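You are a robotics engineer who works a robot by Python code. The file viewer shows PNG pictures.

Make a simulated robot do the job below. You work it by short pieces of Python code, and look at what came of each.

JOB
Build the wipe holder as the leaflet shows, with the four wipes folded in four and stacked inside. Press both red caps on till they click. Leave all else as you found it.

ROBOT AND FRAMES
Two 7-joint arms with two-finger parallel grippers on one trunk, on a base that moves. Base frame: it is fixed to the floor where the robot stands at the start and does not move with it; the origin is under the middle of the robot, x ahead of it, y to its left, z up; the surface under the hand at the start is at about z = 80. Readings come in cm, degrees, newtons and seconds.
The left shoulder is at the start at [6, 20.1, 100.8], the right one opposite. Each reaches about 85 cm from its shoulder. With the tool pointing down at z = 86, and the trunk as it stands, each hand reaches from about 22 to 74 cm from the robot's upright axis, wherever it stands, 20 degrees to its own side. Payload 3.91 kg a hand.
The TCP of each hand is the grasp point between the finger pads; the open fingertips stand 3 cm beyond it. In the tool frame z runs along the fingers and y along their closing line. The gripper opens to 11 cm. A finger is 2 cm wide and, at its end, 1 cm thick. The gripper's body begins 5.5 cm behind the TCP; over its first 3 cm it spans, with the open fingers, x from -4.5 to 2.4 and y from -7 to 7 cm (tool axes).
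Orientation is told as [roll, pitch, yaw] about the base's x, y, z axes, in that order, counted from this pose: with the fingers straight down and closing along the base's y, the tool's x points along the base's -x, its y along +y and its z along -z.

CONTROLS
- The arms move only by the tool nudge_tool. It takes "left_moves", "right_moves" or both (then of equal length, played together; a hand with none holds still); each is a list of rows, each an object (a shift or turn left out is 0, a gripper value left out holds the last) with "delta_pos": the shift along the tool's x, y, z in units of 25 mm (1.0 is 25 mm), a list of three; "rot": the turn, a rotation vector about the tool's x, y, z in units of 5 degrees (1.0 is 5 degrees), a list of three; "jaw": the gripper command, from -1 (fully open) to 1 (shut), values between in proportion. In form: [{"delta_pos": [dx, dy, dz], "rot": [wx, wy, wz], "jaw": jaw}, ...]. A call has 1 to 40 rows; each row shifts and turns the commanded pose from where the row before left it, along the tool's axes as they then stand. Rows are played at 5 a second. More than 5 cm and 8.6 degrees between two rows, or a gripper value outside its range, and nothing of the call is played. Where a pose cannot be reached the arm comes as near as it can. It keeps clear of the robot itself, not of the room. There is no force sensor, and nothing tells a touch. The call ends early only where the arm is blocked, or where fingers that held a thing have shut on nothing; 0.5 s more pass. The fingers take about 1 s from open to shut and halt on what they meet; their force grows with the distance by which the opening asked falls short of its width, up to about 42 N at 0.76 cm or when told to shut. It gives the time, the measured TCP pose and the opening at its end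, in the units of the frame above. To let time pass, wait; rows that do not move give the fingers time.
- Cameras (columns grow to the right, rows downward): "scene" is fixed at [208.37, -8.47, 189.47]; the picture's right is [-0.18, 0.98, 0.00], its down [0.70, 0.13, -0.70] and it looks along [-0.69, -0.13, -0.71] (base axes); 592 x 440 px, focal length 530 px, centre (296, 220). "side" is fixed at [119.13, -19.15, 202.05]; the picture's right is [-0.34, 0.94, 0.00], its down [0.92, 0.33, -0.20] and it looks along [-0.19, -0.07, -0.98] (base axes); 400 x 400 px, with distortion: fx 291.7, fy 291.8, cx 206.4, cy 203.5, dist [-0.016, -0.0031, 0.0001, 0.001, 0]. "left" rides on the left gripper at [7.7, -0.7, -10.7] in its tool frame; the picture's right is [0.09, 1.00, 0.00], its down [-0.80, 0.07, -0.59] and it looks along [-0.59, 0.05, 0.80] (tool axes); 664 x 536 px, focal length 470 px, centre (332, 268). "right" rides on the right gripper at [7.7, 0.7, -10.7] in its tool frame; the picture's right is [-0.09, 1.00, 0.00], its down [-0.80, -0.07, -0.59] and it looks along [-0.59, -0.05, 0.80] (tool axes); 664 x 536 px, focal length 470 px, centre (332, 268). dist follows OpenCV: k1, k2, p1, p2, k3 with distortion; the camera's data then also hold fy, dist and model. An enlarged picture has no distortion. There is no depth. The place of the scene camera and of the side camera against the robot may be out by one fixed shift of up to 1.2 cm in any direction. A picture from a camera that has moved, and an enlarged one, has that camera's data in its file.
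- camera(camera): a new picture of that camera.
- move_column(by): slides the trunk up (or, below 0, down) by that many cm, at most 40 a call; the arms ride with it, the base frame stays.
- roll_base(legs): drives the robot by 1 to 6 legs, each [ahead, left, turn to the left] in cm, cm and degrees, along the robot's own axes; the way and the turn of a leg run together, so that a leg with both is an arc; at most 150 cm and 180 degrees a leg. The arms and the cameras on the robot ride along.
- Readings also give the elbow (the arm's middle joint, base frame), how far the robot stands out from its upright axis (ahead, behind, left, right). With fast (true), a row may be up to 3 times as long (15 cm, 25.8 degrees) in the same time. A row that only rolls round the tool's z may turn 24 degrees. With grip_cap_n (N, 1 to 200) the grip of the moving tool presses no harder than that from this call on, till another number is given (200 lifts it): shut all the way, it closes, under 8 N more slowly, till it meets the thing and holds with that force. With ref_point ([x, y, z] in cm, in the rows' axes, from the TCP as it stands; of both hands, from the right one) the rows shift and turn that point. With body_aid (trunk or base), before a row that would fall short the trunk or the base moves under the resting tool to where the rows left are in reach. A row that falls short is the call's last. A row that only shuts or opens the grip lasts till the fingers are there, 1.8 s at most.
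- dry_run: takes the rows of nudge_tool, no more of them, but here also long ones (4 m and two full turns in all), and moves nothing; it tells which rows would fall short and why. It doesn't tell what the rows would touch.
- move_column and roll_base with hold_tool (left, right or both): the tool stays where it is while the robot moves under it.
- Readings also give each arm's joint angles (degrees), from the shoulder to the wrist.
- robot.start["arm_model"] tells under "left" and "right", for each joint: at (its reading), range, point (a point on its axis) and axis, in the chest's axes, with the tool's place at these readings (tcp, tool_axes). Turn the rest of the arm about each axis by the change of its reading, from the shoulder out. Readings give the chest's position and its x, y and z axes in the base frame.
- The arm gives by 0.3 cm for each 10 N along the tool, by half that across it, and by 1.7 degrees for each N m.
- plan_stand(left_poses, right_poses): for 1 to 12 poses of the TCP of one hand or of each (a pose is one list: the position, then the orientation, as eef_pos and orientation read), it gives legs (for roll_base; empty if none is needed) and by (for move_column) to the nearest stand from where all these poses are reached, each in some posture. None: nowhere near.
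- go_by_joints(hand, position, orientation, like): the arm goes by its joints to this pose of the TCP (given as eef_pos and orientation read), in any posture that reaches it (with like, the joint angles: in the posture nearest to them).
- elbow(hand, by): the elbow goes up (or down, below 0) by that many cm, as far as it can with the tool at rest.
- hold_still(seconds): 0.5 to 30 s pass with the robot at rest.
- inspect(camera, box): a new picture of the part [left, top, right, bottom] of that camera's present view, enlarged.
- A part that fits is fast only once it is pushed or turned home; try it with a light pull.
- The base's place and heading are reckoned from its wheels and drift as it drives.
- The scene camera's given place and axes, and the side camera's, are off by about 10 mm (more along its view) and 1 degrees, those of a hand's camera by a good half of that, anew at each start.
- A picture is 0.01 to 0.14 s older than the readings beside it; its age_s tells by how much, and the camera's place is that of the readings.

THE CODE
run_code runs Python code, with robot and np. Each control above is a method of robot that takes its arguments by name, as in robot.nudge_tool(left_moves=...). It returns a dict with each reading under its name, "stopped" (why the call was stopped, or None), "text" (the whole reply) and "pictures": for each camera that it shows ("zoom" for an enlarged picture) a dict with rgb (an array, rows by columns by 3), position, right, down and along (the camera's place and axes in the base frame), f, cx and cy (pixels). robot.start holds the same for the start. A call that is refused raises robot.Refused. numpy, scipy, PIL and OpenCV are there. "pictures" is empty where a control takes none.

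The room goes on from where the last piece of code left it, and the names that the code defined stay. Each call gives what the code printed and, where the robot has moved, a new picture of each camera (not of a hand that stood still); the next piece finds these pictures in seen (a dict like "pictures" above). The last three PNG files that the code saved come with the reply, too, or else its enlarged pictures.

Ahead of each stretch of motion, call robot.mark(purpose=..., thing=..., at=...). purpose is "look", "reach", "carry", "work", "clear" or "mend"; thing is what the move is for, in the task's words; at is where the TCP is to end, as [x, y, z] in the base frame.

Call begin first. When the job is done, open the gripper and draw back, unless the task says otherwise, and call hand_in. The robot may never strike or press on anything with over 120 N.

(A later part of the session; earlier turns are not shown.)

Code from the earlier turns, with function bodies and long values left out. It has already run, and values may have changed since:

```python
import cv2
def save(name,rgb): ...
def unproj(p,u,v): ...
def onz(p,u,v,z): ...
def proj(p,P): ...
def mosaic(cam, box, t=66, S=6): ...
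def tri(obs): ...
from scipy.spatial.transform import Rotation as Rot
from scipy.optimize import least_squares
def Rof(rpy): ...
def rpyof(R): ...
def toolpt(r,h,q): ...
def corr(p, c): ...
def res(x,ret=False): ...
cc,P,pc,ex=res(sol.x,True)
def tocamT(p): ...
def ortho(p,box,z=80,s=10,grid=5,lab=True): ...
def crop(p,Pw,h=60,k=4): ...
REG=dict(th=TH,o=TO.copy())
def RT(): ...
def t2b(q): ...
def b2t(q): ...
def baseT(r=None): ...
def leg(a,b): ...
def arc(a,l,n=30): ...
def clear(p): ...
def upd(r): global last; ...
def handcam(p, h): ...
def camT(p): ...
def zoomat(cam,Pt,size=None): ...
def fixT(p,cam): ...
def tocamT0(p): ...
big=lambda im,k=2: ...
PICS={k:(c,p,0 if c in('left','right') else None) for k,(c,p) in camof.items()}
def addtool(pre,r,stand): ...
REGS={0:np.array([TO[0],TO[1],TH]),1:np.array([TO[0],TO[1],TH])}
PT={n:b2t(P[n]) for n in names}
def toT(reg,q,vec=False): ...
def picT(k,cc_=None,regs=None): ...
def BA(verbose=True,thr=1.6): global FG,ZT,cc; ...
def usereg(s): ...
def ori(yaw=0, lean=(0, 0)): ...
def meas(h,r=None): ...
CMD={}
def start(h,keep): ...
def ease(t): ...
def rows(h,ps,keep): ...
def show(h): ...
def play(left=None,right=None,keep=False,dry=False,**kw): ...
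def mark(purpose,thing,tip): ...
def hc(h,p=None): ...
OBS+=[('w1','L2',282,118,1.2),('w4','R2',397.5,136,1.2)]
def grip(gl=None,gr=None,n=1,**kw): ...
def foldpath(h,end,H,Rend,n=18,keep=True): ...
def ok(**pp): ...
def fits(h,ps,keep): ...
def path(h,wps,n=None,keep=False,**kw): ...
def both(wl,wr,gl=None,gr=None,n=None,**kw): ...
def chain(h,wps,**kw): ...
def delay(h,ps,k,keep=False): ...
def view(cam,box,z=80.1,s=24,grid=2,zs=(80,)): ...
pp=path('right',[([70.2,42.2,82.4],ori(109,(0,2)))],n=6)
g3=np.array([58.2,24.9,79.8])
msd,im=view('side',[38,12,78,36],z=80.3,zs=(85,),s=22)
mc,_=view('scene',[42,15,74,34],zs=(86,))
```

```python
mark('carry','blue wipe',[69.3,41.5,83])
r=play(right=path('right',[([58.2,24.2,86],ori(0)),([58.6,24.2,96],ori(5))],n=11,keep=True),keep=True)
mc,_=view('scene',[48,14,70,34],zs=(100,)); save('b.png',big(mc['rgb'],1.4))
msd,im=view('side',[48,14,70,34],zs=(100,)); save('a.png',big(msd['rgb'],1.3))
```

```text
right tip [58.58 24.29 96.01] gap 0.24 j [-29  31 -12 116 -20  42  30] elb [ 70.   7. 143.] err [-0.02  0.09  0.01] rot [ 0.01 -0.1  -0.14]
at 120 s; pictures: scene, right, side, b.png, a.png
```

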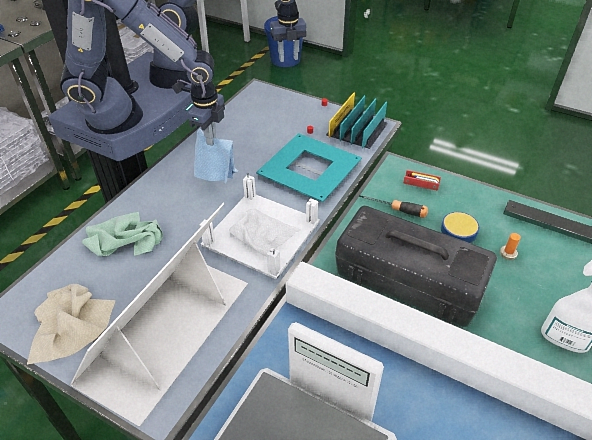

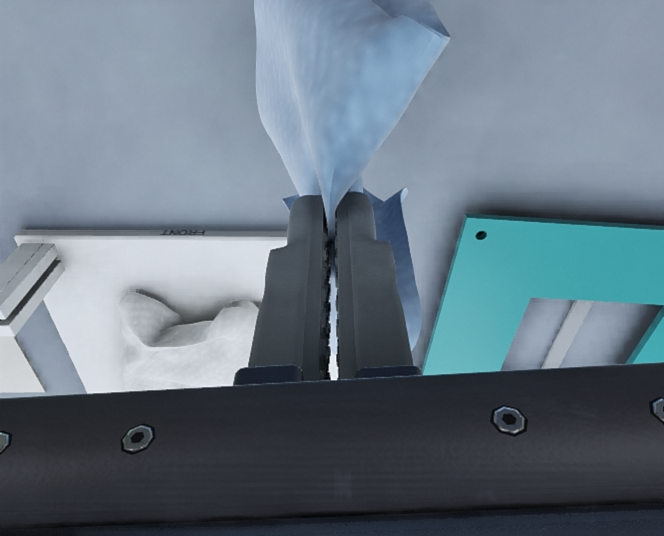

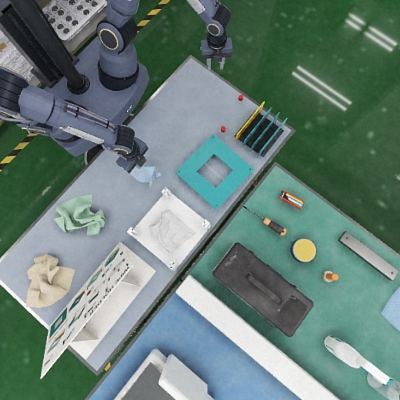

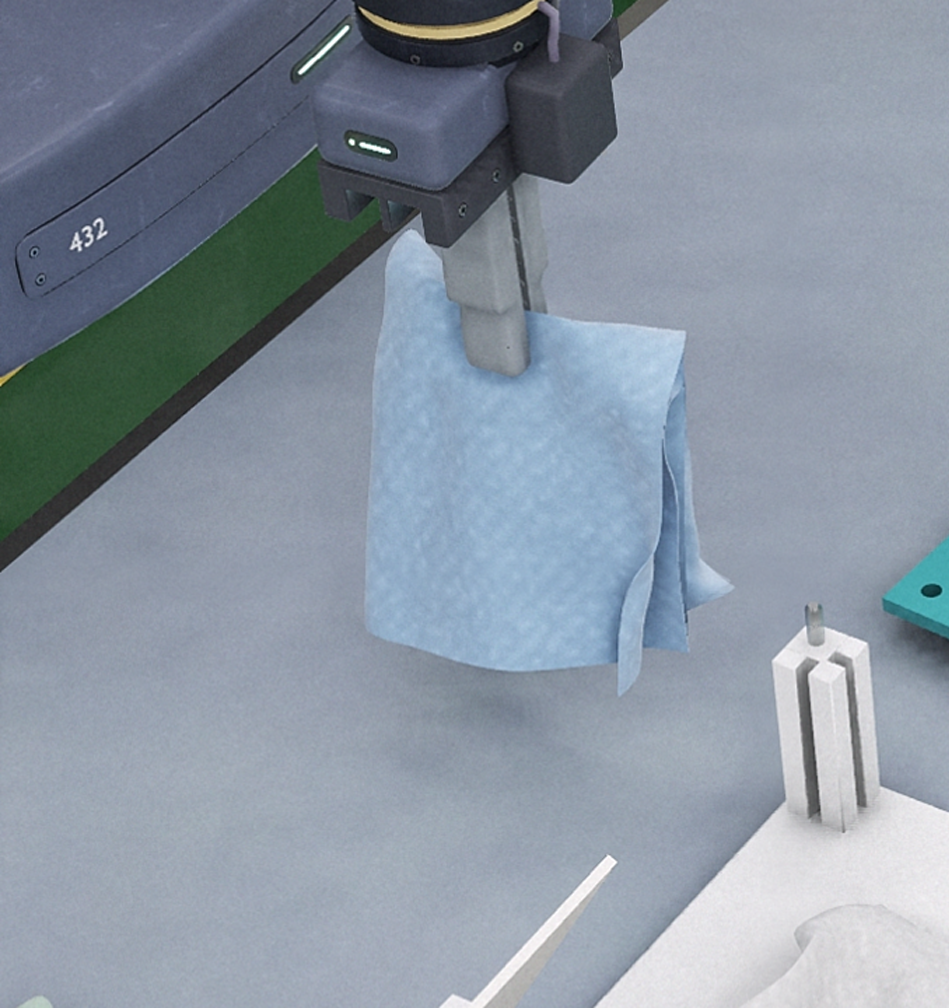

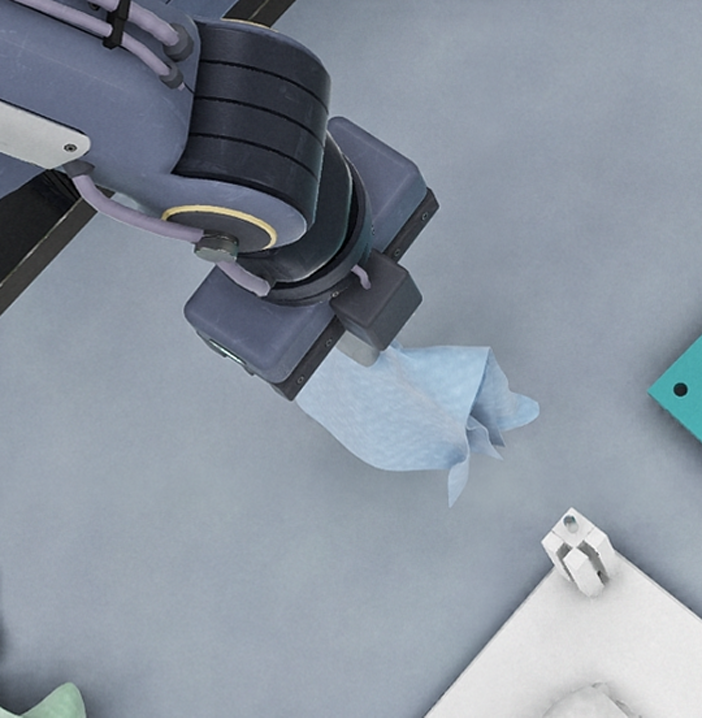

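```python
pp=path('right',[([63,29,102.5],ori(50)),([68.8,38,102],ori(85)),([69.4,40.6,96.5],ori(90))],n=18)
if ok(right=pp):
    r=play(right=pp)
    mc,_=view('scene',[56,33,82,60],zs=(98,)); save('b.png',big(mc['rgb'],1.2))
    msd,im=view('side',[54,30,84,62],z=85,zs=(81,100)); save('a.png',im)
```

```text
right tip [69.46 40.61 96.41] gap 0.24 j [  1  43   4  81 -27  59 -73] elb [ 77.  15. 136.] err [ 0.06  0.01 -0.09] rot [-0.1   0.1   0.06]
at 125 s; pictures: scene, right, side, b.png, a.png
```

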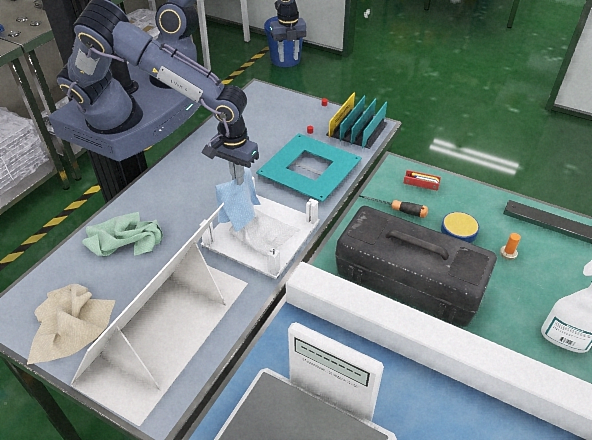

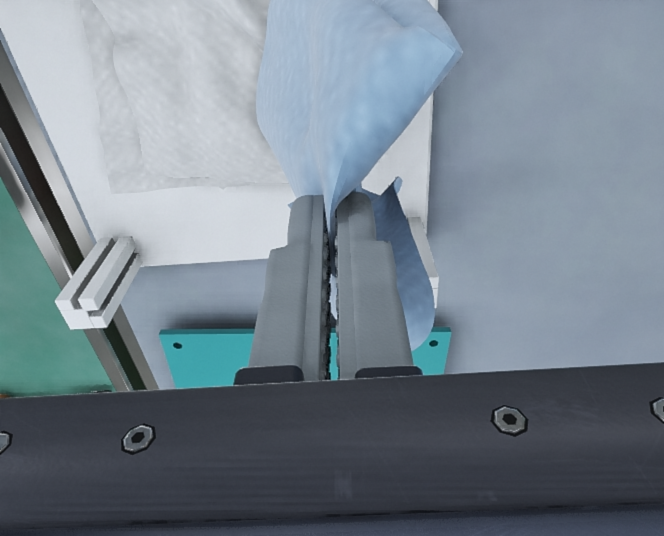

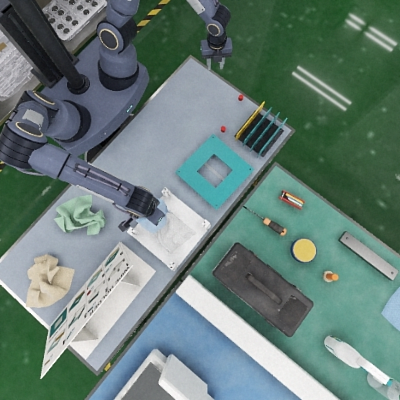

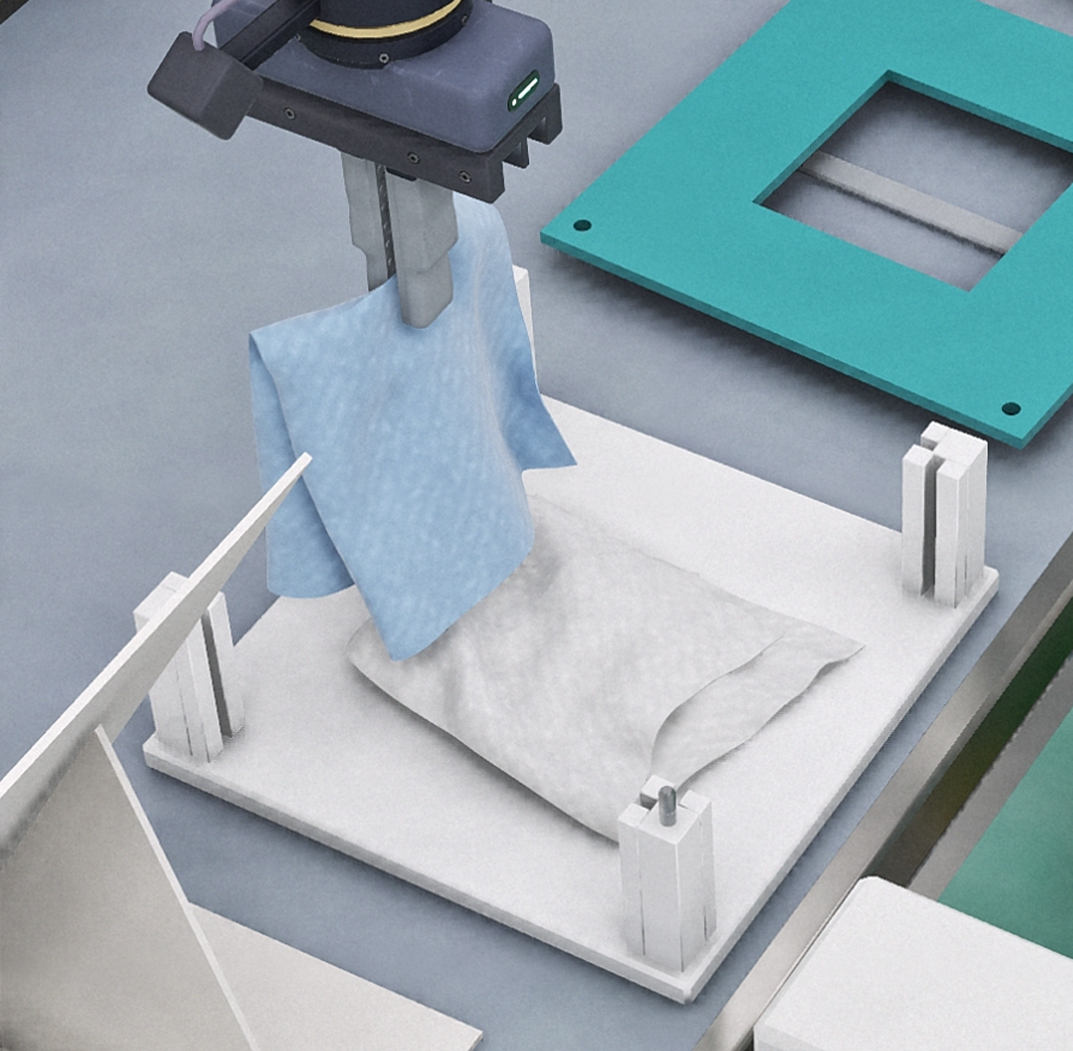

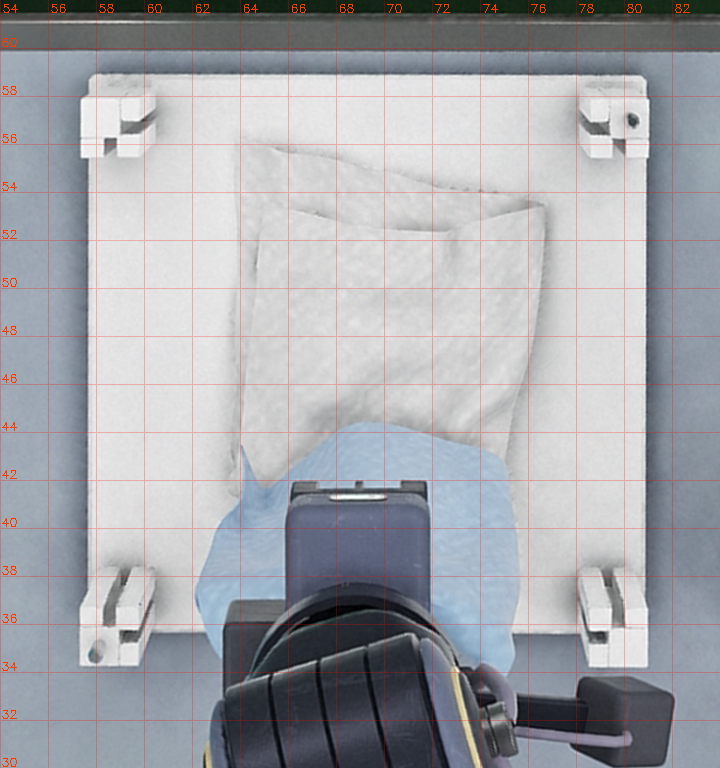

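```python
pp=path('right',[([69.4,42.3,93.7],ori(90,(0,15))),([69.4,46.8,91.3],ori(90,(0,15)))],n=9)
if ok(right=pp):
    r=play(right=pp)
    mc,_=view('scene',[56,33,82,60],zs=(94,)); save('b.png',big(mc['rgb'],1.2))
```

```text
right tip [69.36 46.81 91.36] gap 0.24 j [  2  69   4  40 -23  87 -82] elb [ 74.  23. 124.] err [-0.04  0.01  0.06] rot [-0.1  -0.1  -0.14]
at 127 s; pictures: scene, right, side, b.png
```

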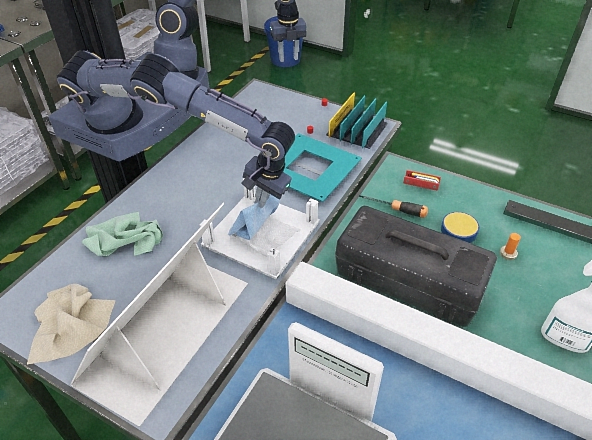

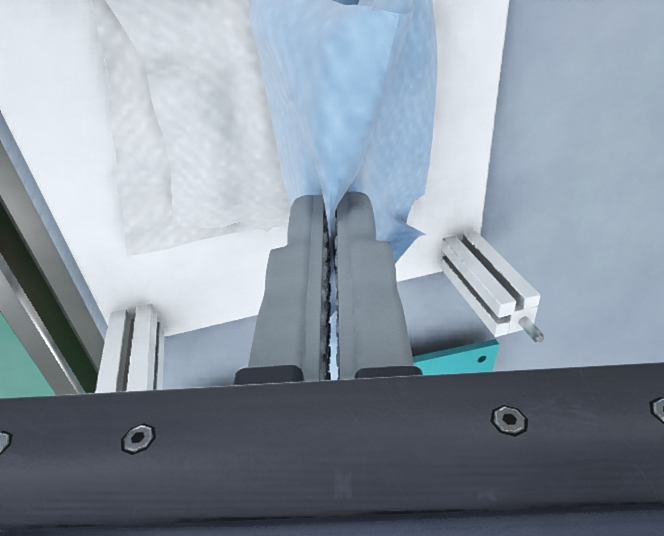

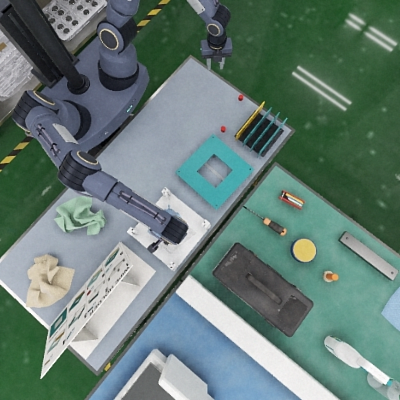

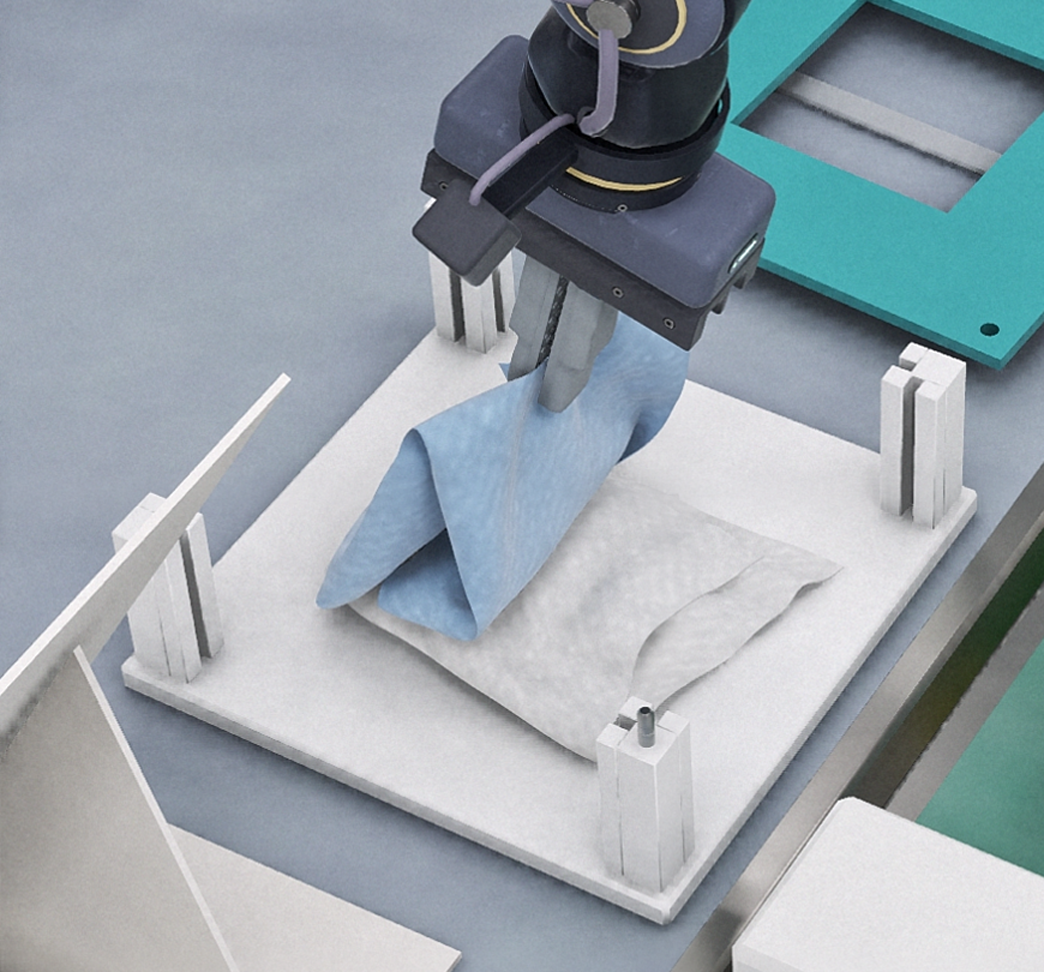

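```python
pp=path('right',[([69.4,50,88],ori(90,(0,5))),([69.4,51.6,85],ori(90,(0,0))),([69.4,51.8,83.0],ori(90,(0,0)))],n=10)
if ok(right=pp):
    r=play(right=pp)
    mc,_=view('scene',[56,33,82,60],zs=(90,)); save('b.png',big(mc['rgb'],1.2))
    msd,im=view('side',[54,30,84,62],z=82.5,zs=(81,90)); save('a.png',im)
```

```text
right tip [69.4  51.77 82.96] gap 0.24 j [  4  74   4  44 -26  63 -81] elb [ 74.  24. 121.] err [-0.   -0.03 -0.04] rot [0.1  0.4  0.06]
at 130 s; pictures: scene, right, side, b.png, a.png
```

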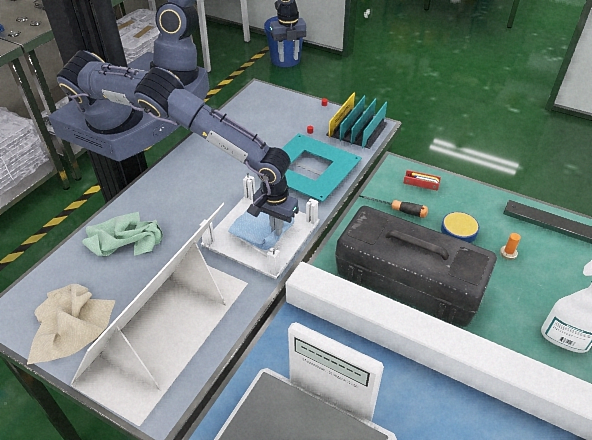

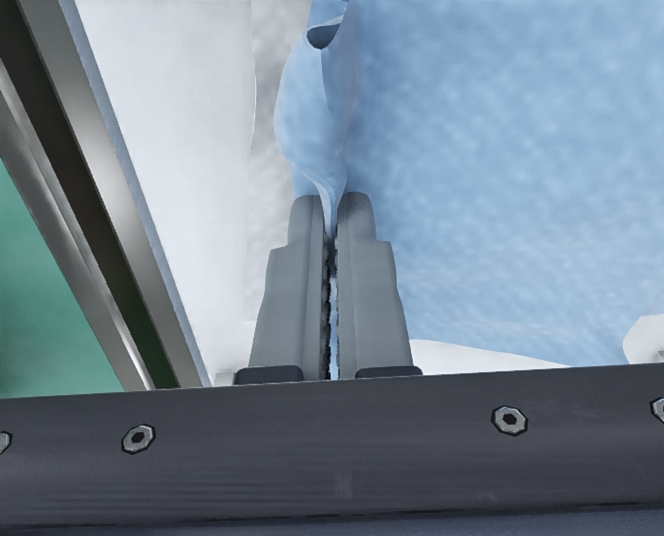

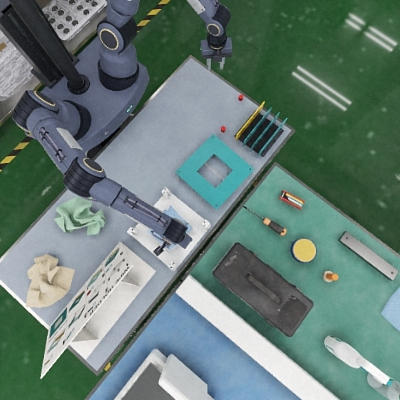

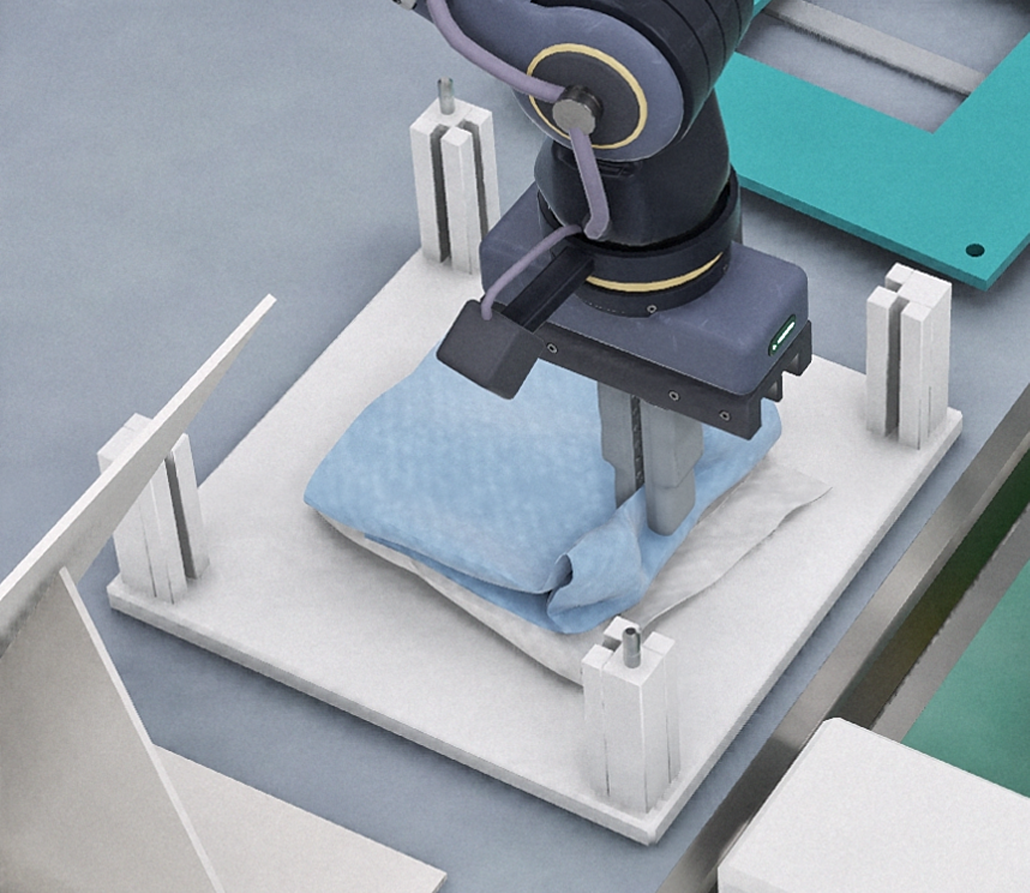

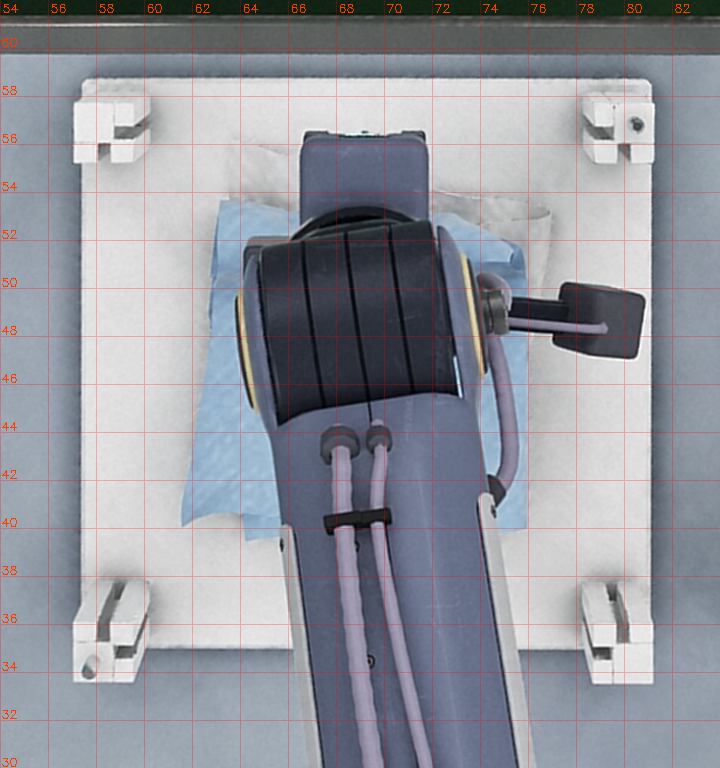

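```python
mark('clear','blue wipe',[69.4,50,95])
r=grip(gr=3.0)
pp=path('right',[([69.4,54.6,83.6],ori(90,(0,-8))),([69.4,55.4,87],ori(90,(0,-14)))],n=8)
if ok(right=pp):
    r=play(right=pp)
    mc,_=view('scene',[56,33,82,60],zs=(90,)); save('b.png',big(mc['rgb'],1.2))
```

```text
right tip [69.41 51.8  82.98] gap 3.04 j [  4  74   4  44 -26  63 -81] elb [ 74.  24. 121.] err [ 0.01 -0.   -0.02] rot [-0.    0.4   0.06]
right tip [69.3  55.37 86.99] gap 3.04 j [  3  66   2  54 -29  47 -77] elb [ 74.  23. 125.] err [-0.1  -0.03 -0.01] rot [ 0.1  -0.2  -0.04]
at 137 s; pictures: scene, right, side, b.png
```

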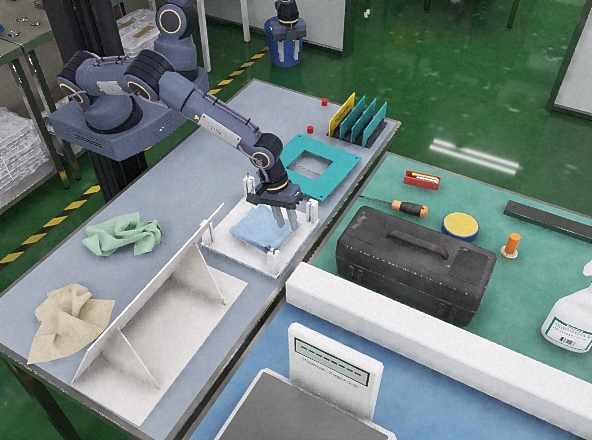

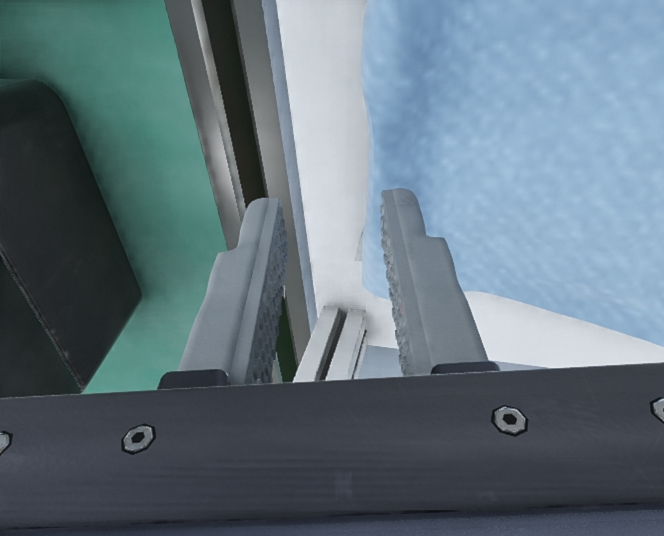

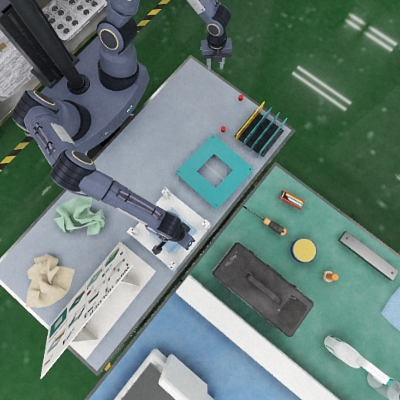

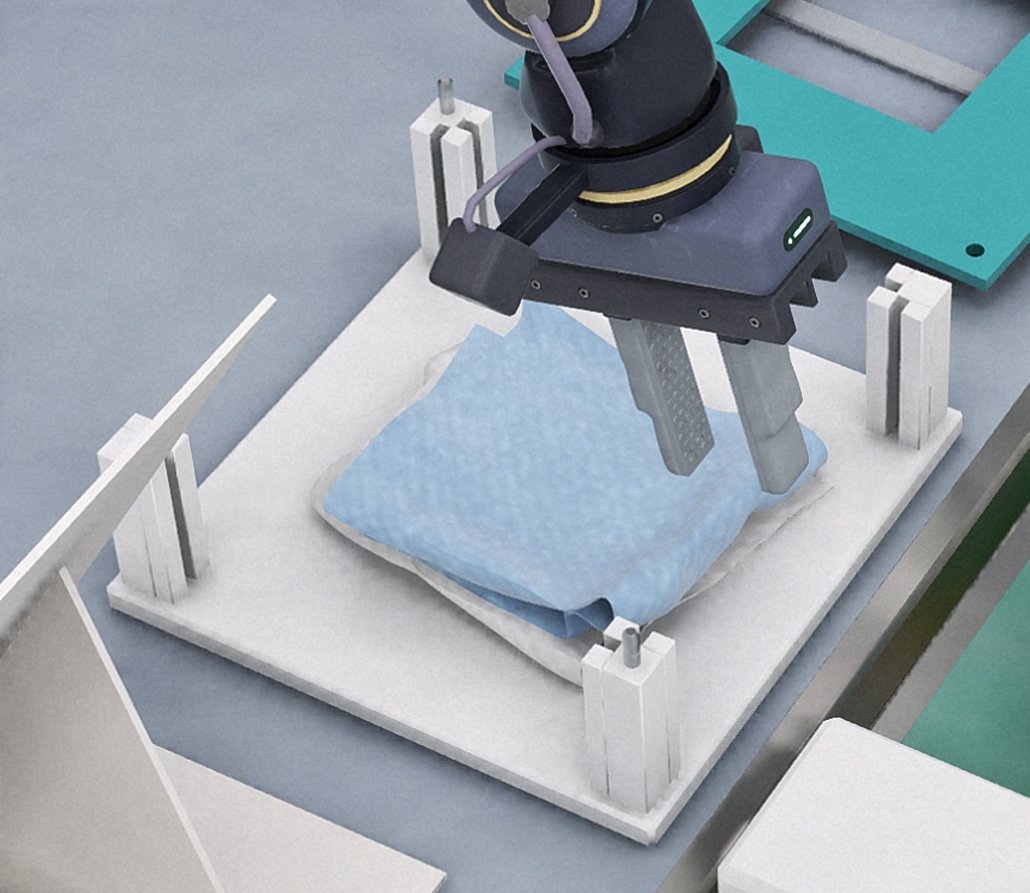

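```python
SS=picT('S0'); CC=picT('C0'); RR=picT('R1')
for nm,s,c,r_ in [('C tip',(283,773),(384,641),(409,255)),('C front',(240,783),(319,675),(301,183)),('C back',(293,843),(393,725),(352,388)),('ridge front',(248,735),(335,615),(376,124)),('D?',(457,741),(609,585),(765,489))]:
    print(nm,tri([(SS,s[0]/.75,s[1]/.75),(CC,c[0]/.65,c[1]/.65),(RR,*r_)]),tri([(SS,s[0]/.75,s[1]/.75),(RR,*r_)]))
def cropT(p,Pt,h,k):
    return crop(p,np.array(Pt,float),h,k)
save('a.png',np.hstack([cropT(SS,[88,13,81],200,2),cropT(CC,[88,13,81],266,1.5)[:798]] if False else [cv2.resize(cropT(SS,[88,13,81],190,2),(800,800)),cv2.resize(cropT(CC,[88,13,81],270,2),(800,800))]))
save('b.png',np.hstack([cv2.resize(cropT(SS,[117,20,81],200,2),(800,800)),cv2.resize(cropT(CC,[117,20,81],300,2),(800,800))]))
```

```text
C tip (array([92.81,  9.13, 82.41]), np.float64(0.15605982505727808)) (array([92.95,  9.09, 82.12]), np.float64(0.056186332390028106))
C front (array([96.42,  6.36, 81.21]), np.float64(0.16516766498964405)) (array([96.22,  6.43, 81.6 ]), np.float64(0.00789343580091571))
C back (array([97.24, 14.13, 81.22]), np.float64(0.33741889992797736)) (array([96.95, 14.16, 81.75]), np.float64(0.1603688576157799))
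ridge front (array([92.51,  4.45, 82.64]), np.float64(0.14176007157268786)) (array([92.4 ,  4.5 , 82.91]), np.float64(0.0641407017346917))
D? (array([80.82, 19.54, 82.61]), np.float64(0.08729710313676418)) (array([80.79, 19.58, 82.62]), np.float64(0.040080801576298355))
at 137 s; pictures: a.png, b.png
```

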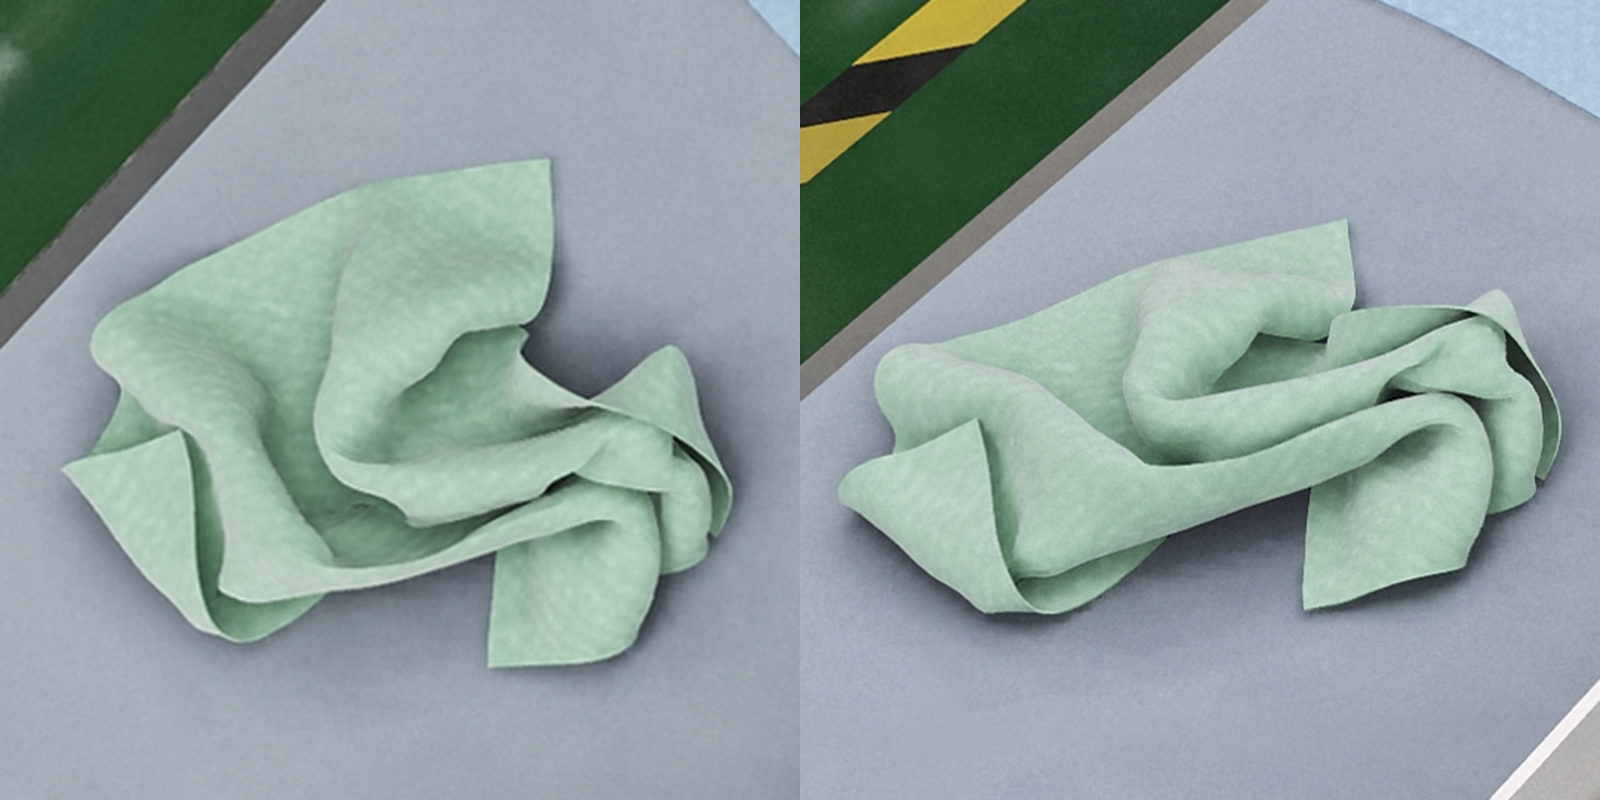

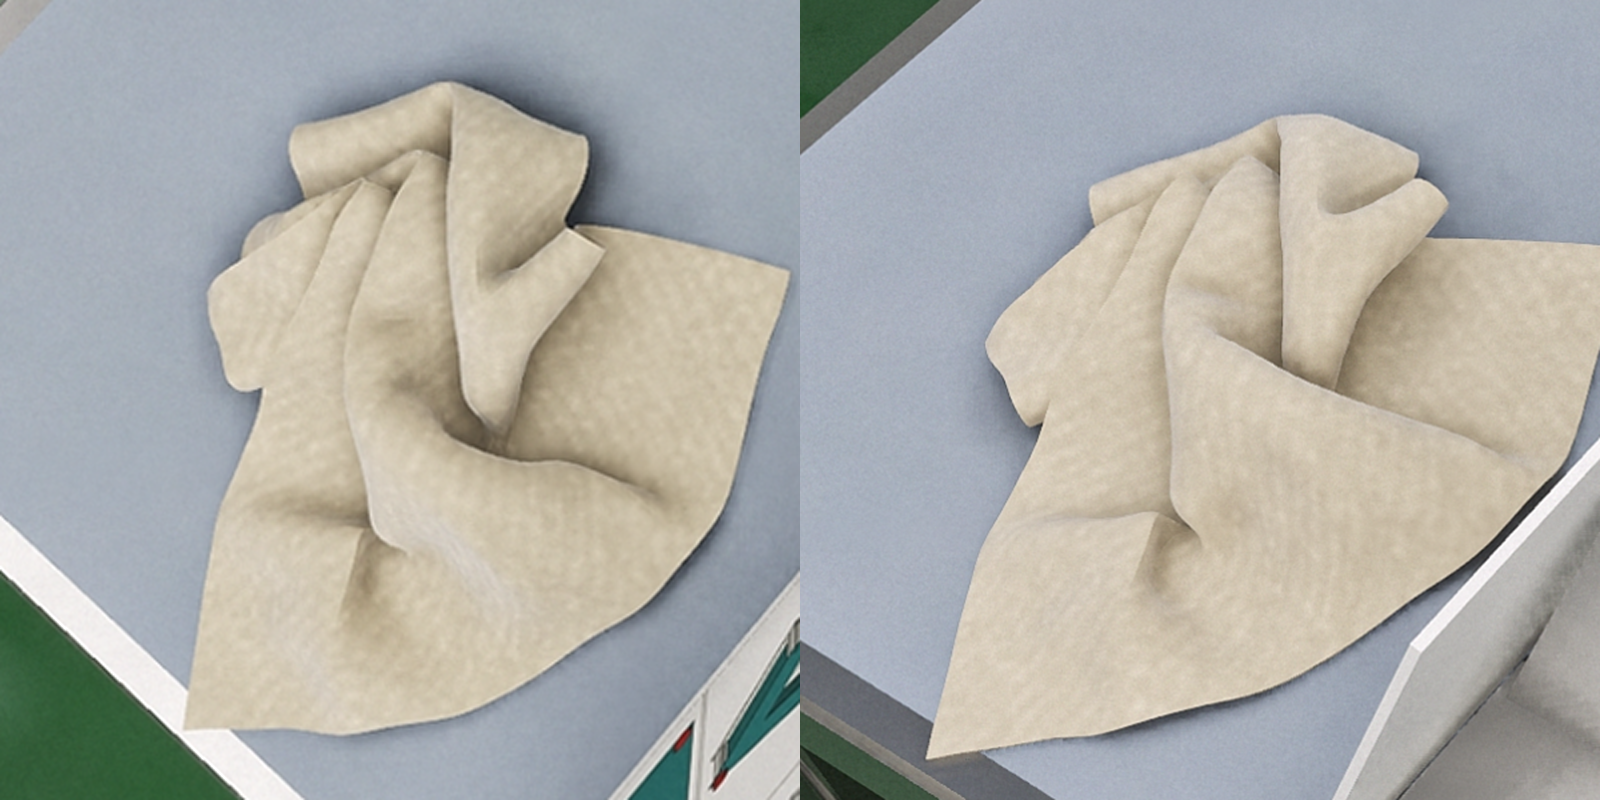

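```python
RC=ori(63,(-22.7,-44.5)); RA=ori(-131)
tC=np.array([95.4,9.6,82.0]); tA=np.array([81.5,11.3,79.85])
standC=np.array([84,-37,90.26]); sh=np.r_[baseT()[:2]-standC[:2],0]
preC=tC-RC[:,2]*8+[0,0,3]; preA=tA+[-3,0.5,11]
print(preC,preA,sh)
pp=both([([25,28,96],ori(-90)),(preA+sh,RA)],[([68.5,50,96],ori(88,(0,-20))),([63,35,97],ori(72,(-12,-35))),(preC+sh,RC)],[(0.7,3.0)],[(0.7,2.6)],n=20)
print(len(pp['left']),min(np.linalg.norm(a[0]-b[0]) for a,b in zip(pp['left'],pp['right'])))
print(ok(**pp))
```

```text
[92.62  4.14 90.15] [78.5  11.8  90.85] [-35.8   22.59   0.  ]
20 16.07460197408093
True
at 137 s; pictures: scene, side
```

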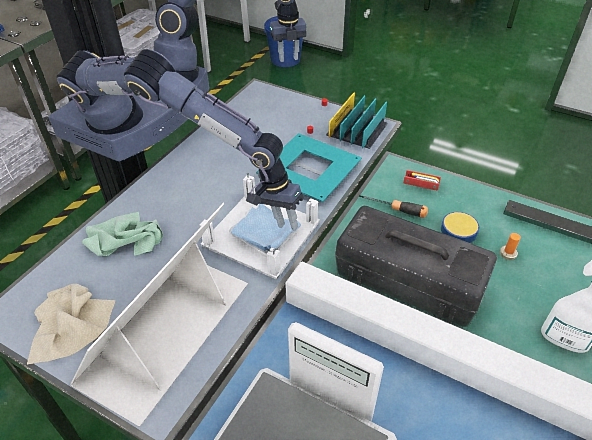

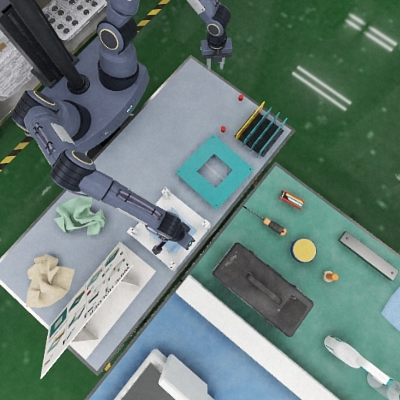

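```python
mark('reach','green wipe',tC)
r=play(**pp)
r=upd(robot.roll_base(legs=[leg(baseT(),standC)])); print(baseT()); CMD.clear(); show('left'); show('right')
msd,im=view('side',[54,0,110,62],z=81,zs=(90,),s=18); save('a.png',im)
```

```text
left tip [42.68 34.37 90.82] gap 3.02 j [-11  51  10  92 -37  50 -85] elb [ 26.  17. 134.] err [-0.02 -0.02 -0.03] rot [-0.01  0.14  0.16]
right tip [56.89 26.75 90.12] gap 2.74 j [-94  89 -55 129 -19  -2  21] elb [ 37. -11. 125.] err [ 0.08  0.01 -0.03] rot [0.18 0.04 0.27]
[ 83.84 -36.75  89.96]
left tip [78.45 11.94 90.84] gap 3.02 j [-11  51  10  92 -37  50 -85] elb [ 61.  -5. 134.]
right tip [92.63  4.24 90.15] gap 2.74 j [-94  89 -55 129 -19  -2  21] elb [ 73. -33. 125.]
at 144 s; pictures: scene, right, left, side, a.png
```

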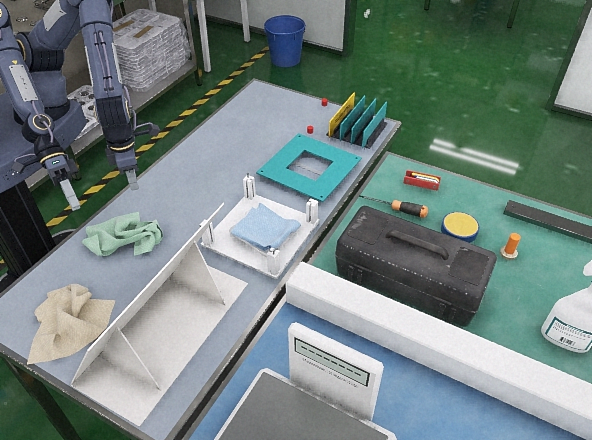

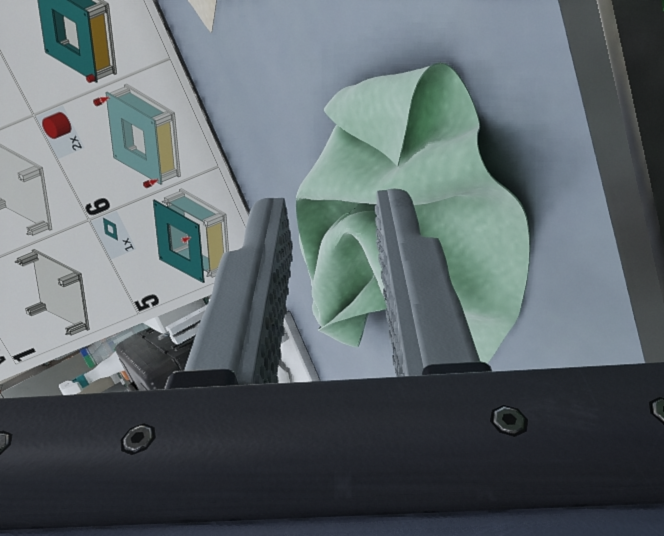

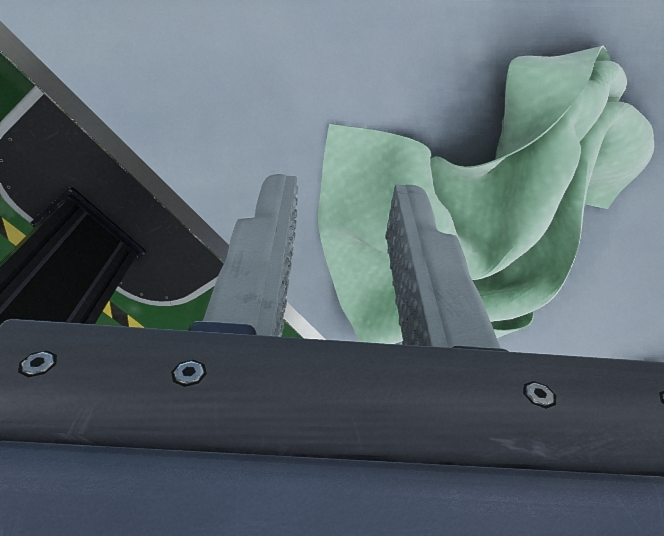

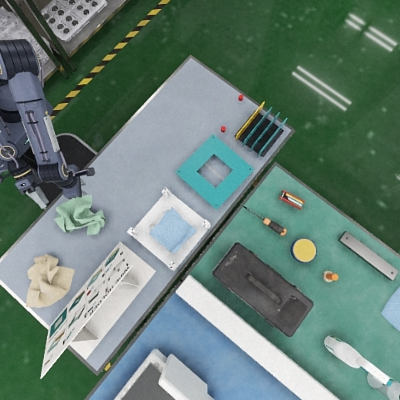

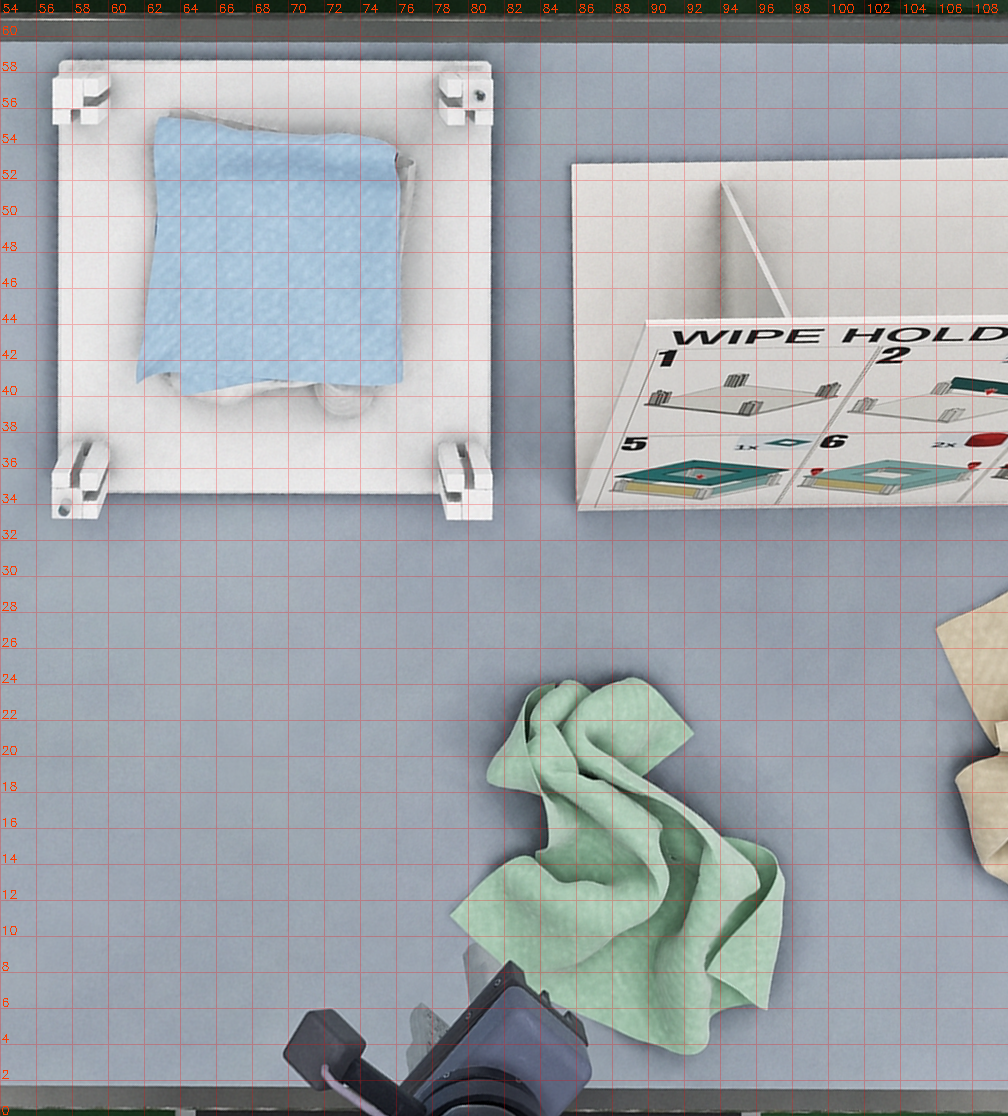

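```python
def quickreg(items,s,prior=0.5):
    # items: (hand pic, hand, u, v, point in table frame)
    r0=np.array([REG['o'][0],REG['o'][1],REG['th']]); pcs=[(corr(p,cc[h]),u,v,np.array(X,float)) for p,h,u,v,X in items]
    b0=baseT()
    def f(x):
        Rm=Rot.from_euler('z',x[2]).as_matrix(); r=[]
        for p,u,v,X in pcs: r+=list((proj(p,Rm@X+[x[0],x[1],0])-[u,v])*470/p['f'])
        return np.array(r+[np.degrees(x[2]-r0[2])/prior])
    sol=least_squares(f,r0); REGS[s]=sol.x; usereg(s); print('resid',sol.fun,'base',b0,'->',baseT())
pl,pr=seen['left'],seen['right']
quickreg([(pl,'left',329,124,PT['g1']),(pl,'left',608,208,PT['g2']),(pr,'right',212,31,PT['e1'])],2)
PICS['L3']=('left',pl,2); PICS['R3']=('right',pr,2)
OBS+=[('g1','L3',329,124,1.2),('g2','L3',608,208,1.2),('e1','R3',212,31,1.2)]
zr=robot.inspect(camera='right',box=[300,40,520,218])['pictures']['zoom']; save('a.png',big(zr['rgb'],1.5))
print(tri([(SS,283/.75,773/.75),(RR,409,255),(hc('right'),398,165)]))
show('left');show('right')
```

```text
resid [ 0.34 -0.53 -0.72  1.23 -1.48  1.14 -0.14] base [ 83.84 -36.75  89.96] -> [ 84.1  -36.79  90.03]
(array([92.92,  9.15, 82.35]), np.float64(0.1471239133775043))
left tip [78.65 11.89 90.84] gap 3.02 j [-11  51  10  92 -37  50 -85] elb [ 62.  -5. 134.]
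right tip [92.84  4.21 90.15] gap 2.74 j [-94  89 -55 129 -19  -2  21] elb [ 73. -33. 125.]
at 144 s; pictures: a.png
```

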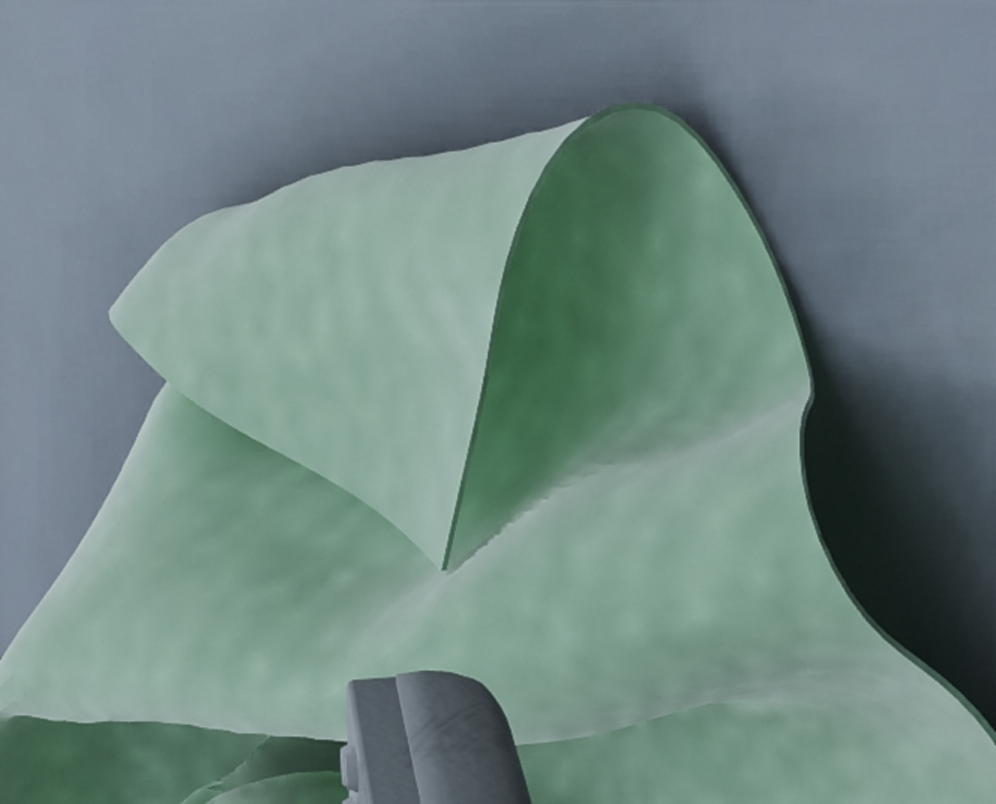

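```python
zc=hc('right',zr)
def onplane(p,u,v,p2,a,b):
    o2,d1=unproj(p2,*a); _,d2=unproj(p2,*b); n=np.cross(d1,d2); o,d=unproj(p,u,v); return o+d*((o2-o)@n)/(d@n)
for u,v in [(445,570),(470,450),(490,340),(520,220),(570,135),(635,103)]:
    print('flap',onplane(zc,u/1.5,v/1.5,SS,(283/.75,773/.75),(240/.75,783/.75)))
for u,v in [(700,135),(760,240),(812,385)]:
    print('low',onplane(zc,u/1.5,v/1.5,SS,(240/.75,783/.75),(257/.75,757/.75)),onz(zc,u/1.5,v/1.5,80.15))
```

```text
flap [92.91  9.24 82.41]
flap [94.03  8.36 82.33]
flap [94.98  7.61 82.3 ]
flap [95.92  6.85 82.18]
flap [96.45  6.31 81.78]
flap [96.51  6.05 81.11]
low [96.02  5.85 80.61] [96.05  6.23 80.15]
low [94.91  5.61 80.52] [94.91  5.91 80.15]
low [93.46  5.41 80.64] [93.42  5.81 80.15]
at 144 s; pictures: none, as the robot has not moved
```

```python
RC=ori(73,(-14.6,-47.8)); tC=np.array([95.35,9.9,82.25]); tA=np.array([81.4,11.25,79.85])
pp=both([(tA+[-0.5,0,5],RA),(tA+[0,0,2.5],RA)],[(tC+[-0.5,-4.2,3.0],RC),(tC+[-0.1,-2.5,0.35],RC),(tC,RC)],[(0.6,2.6)],None,n=13)
if ok(**pp):
    r=play(**pp)
    zr=robot.inspect(camera='right',box=[220,60,480,270])['pictures']['zoom']; save('a.png',big(zr['rgb'],1.2))
    mc,_=view('scene',[76,0,100,25],zs=(86,)); save('b.png',big(mc['rgb'],1.2))
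```

```text
left tip [81.26 11.32 82.57] gap 2.72 j [  2  67  29  90 -64  54 -66] elb [ 59.   0. 125.] err [-0.14  0.07  0.22] rot [-0.01  0.14 -0.07]
right tip [95.33  9.91 82.25] gap 2.74 j [-69  94 -46 122  25 -28 -35] elb [ 74. -19. 122.] err [-0.02  0.01 -0.  ] rot [ 0.05 -0.24  0.03]
at 149 s; pictures: scene, right, left, side, a.png, b.png
```

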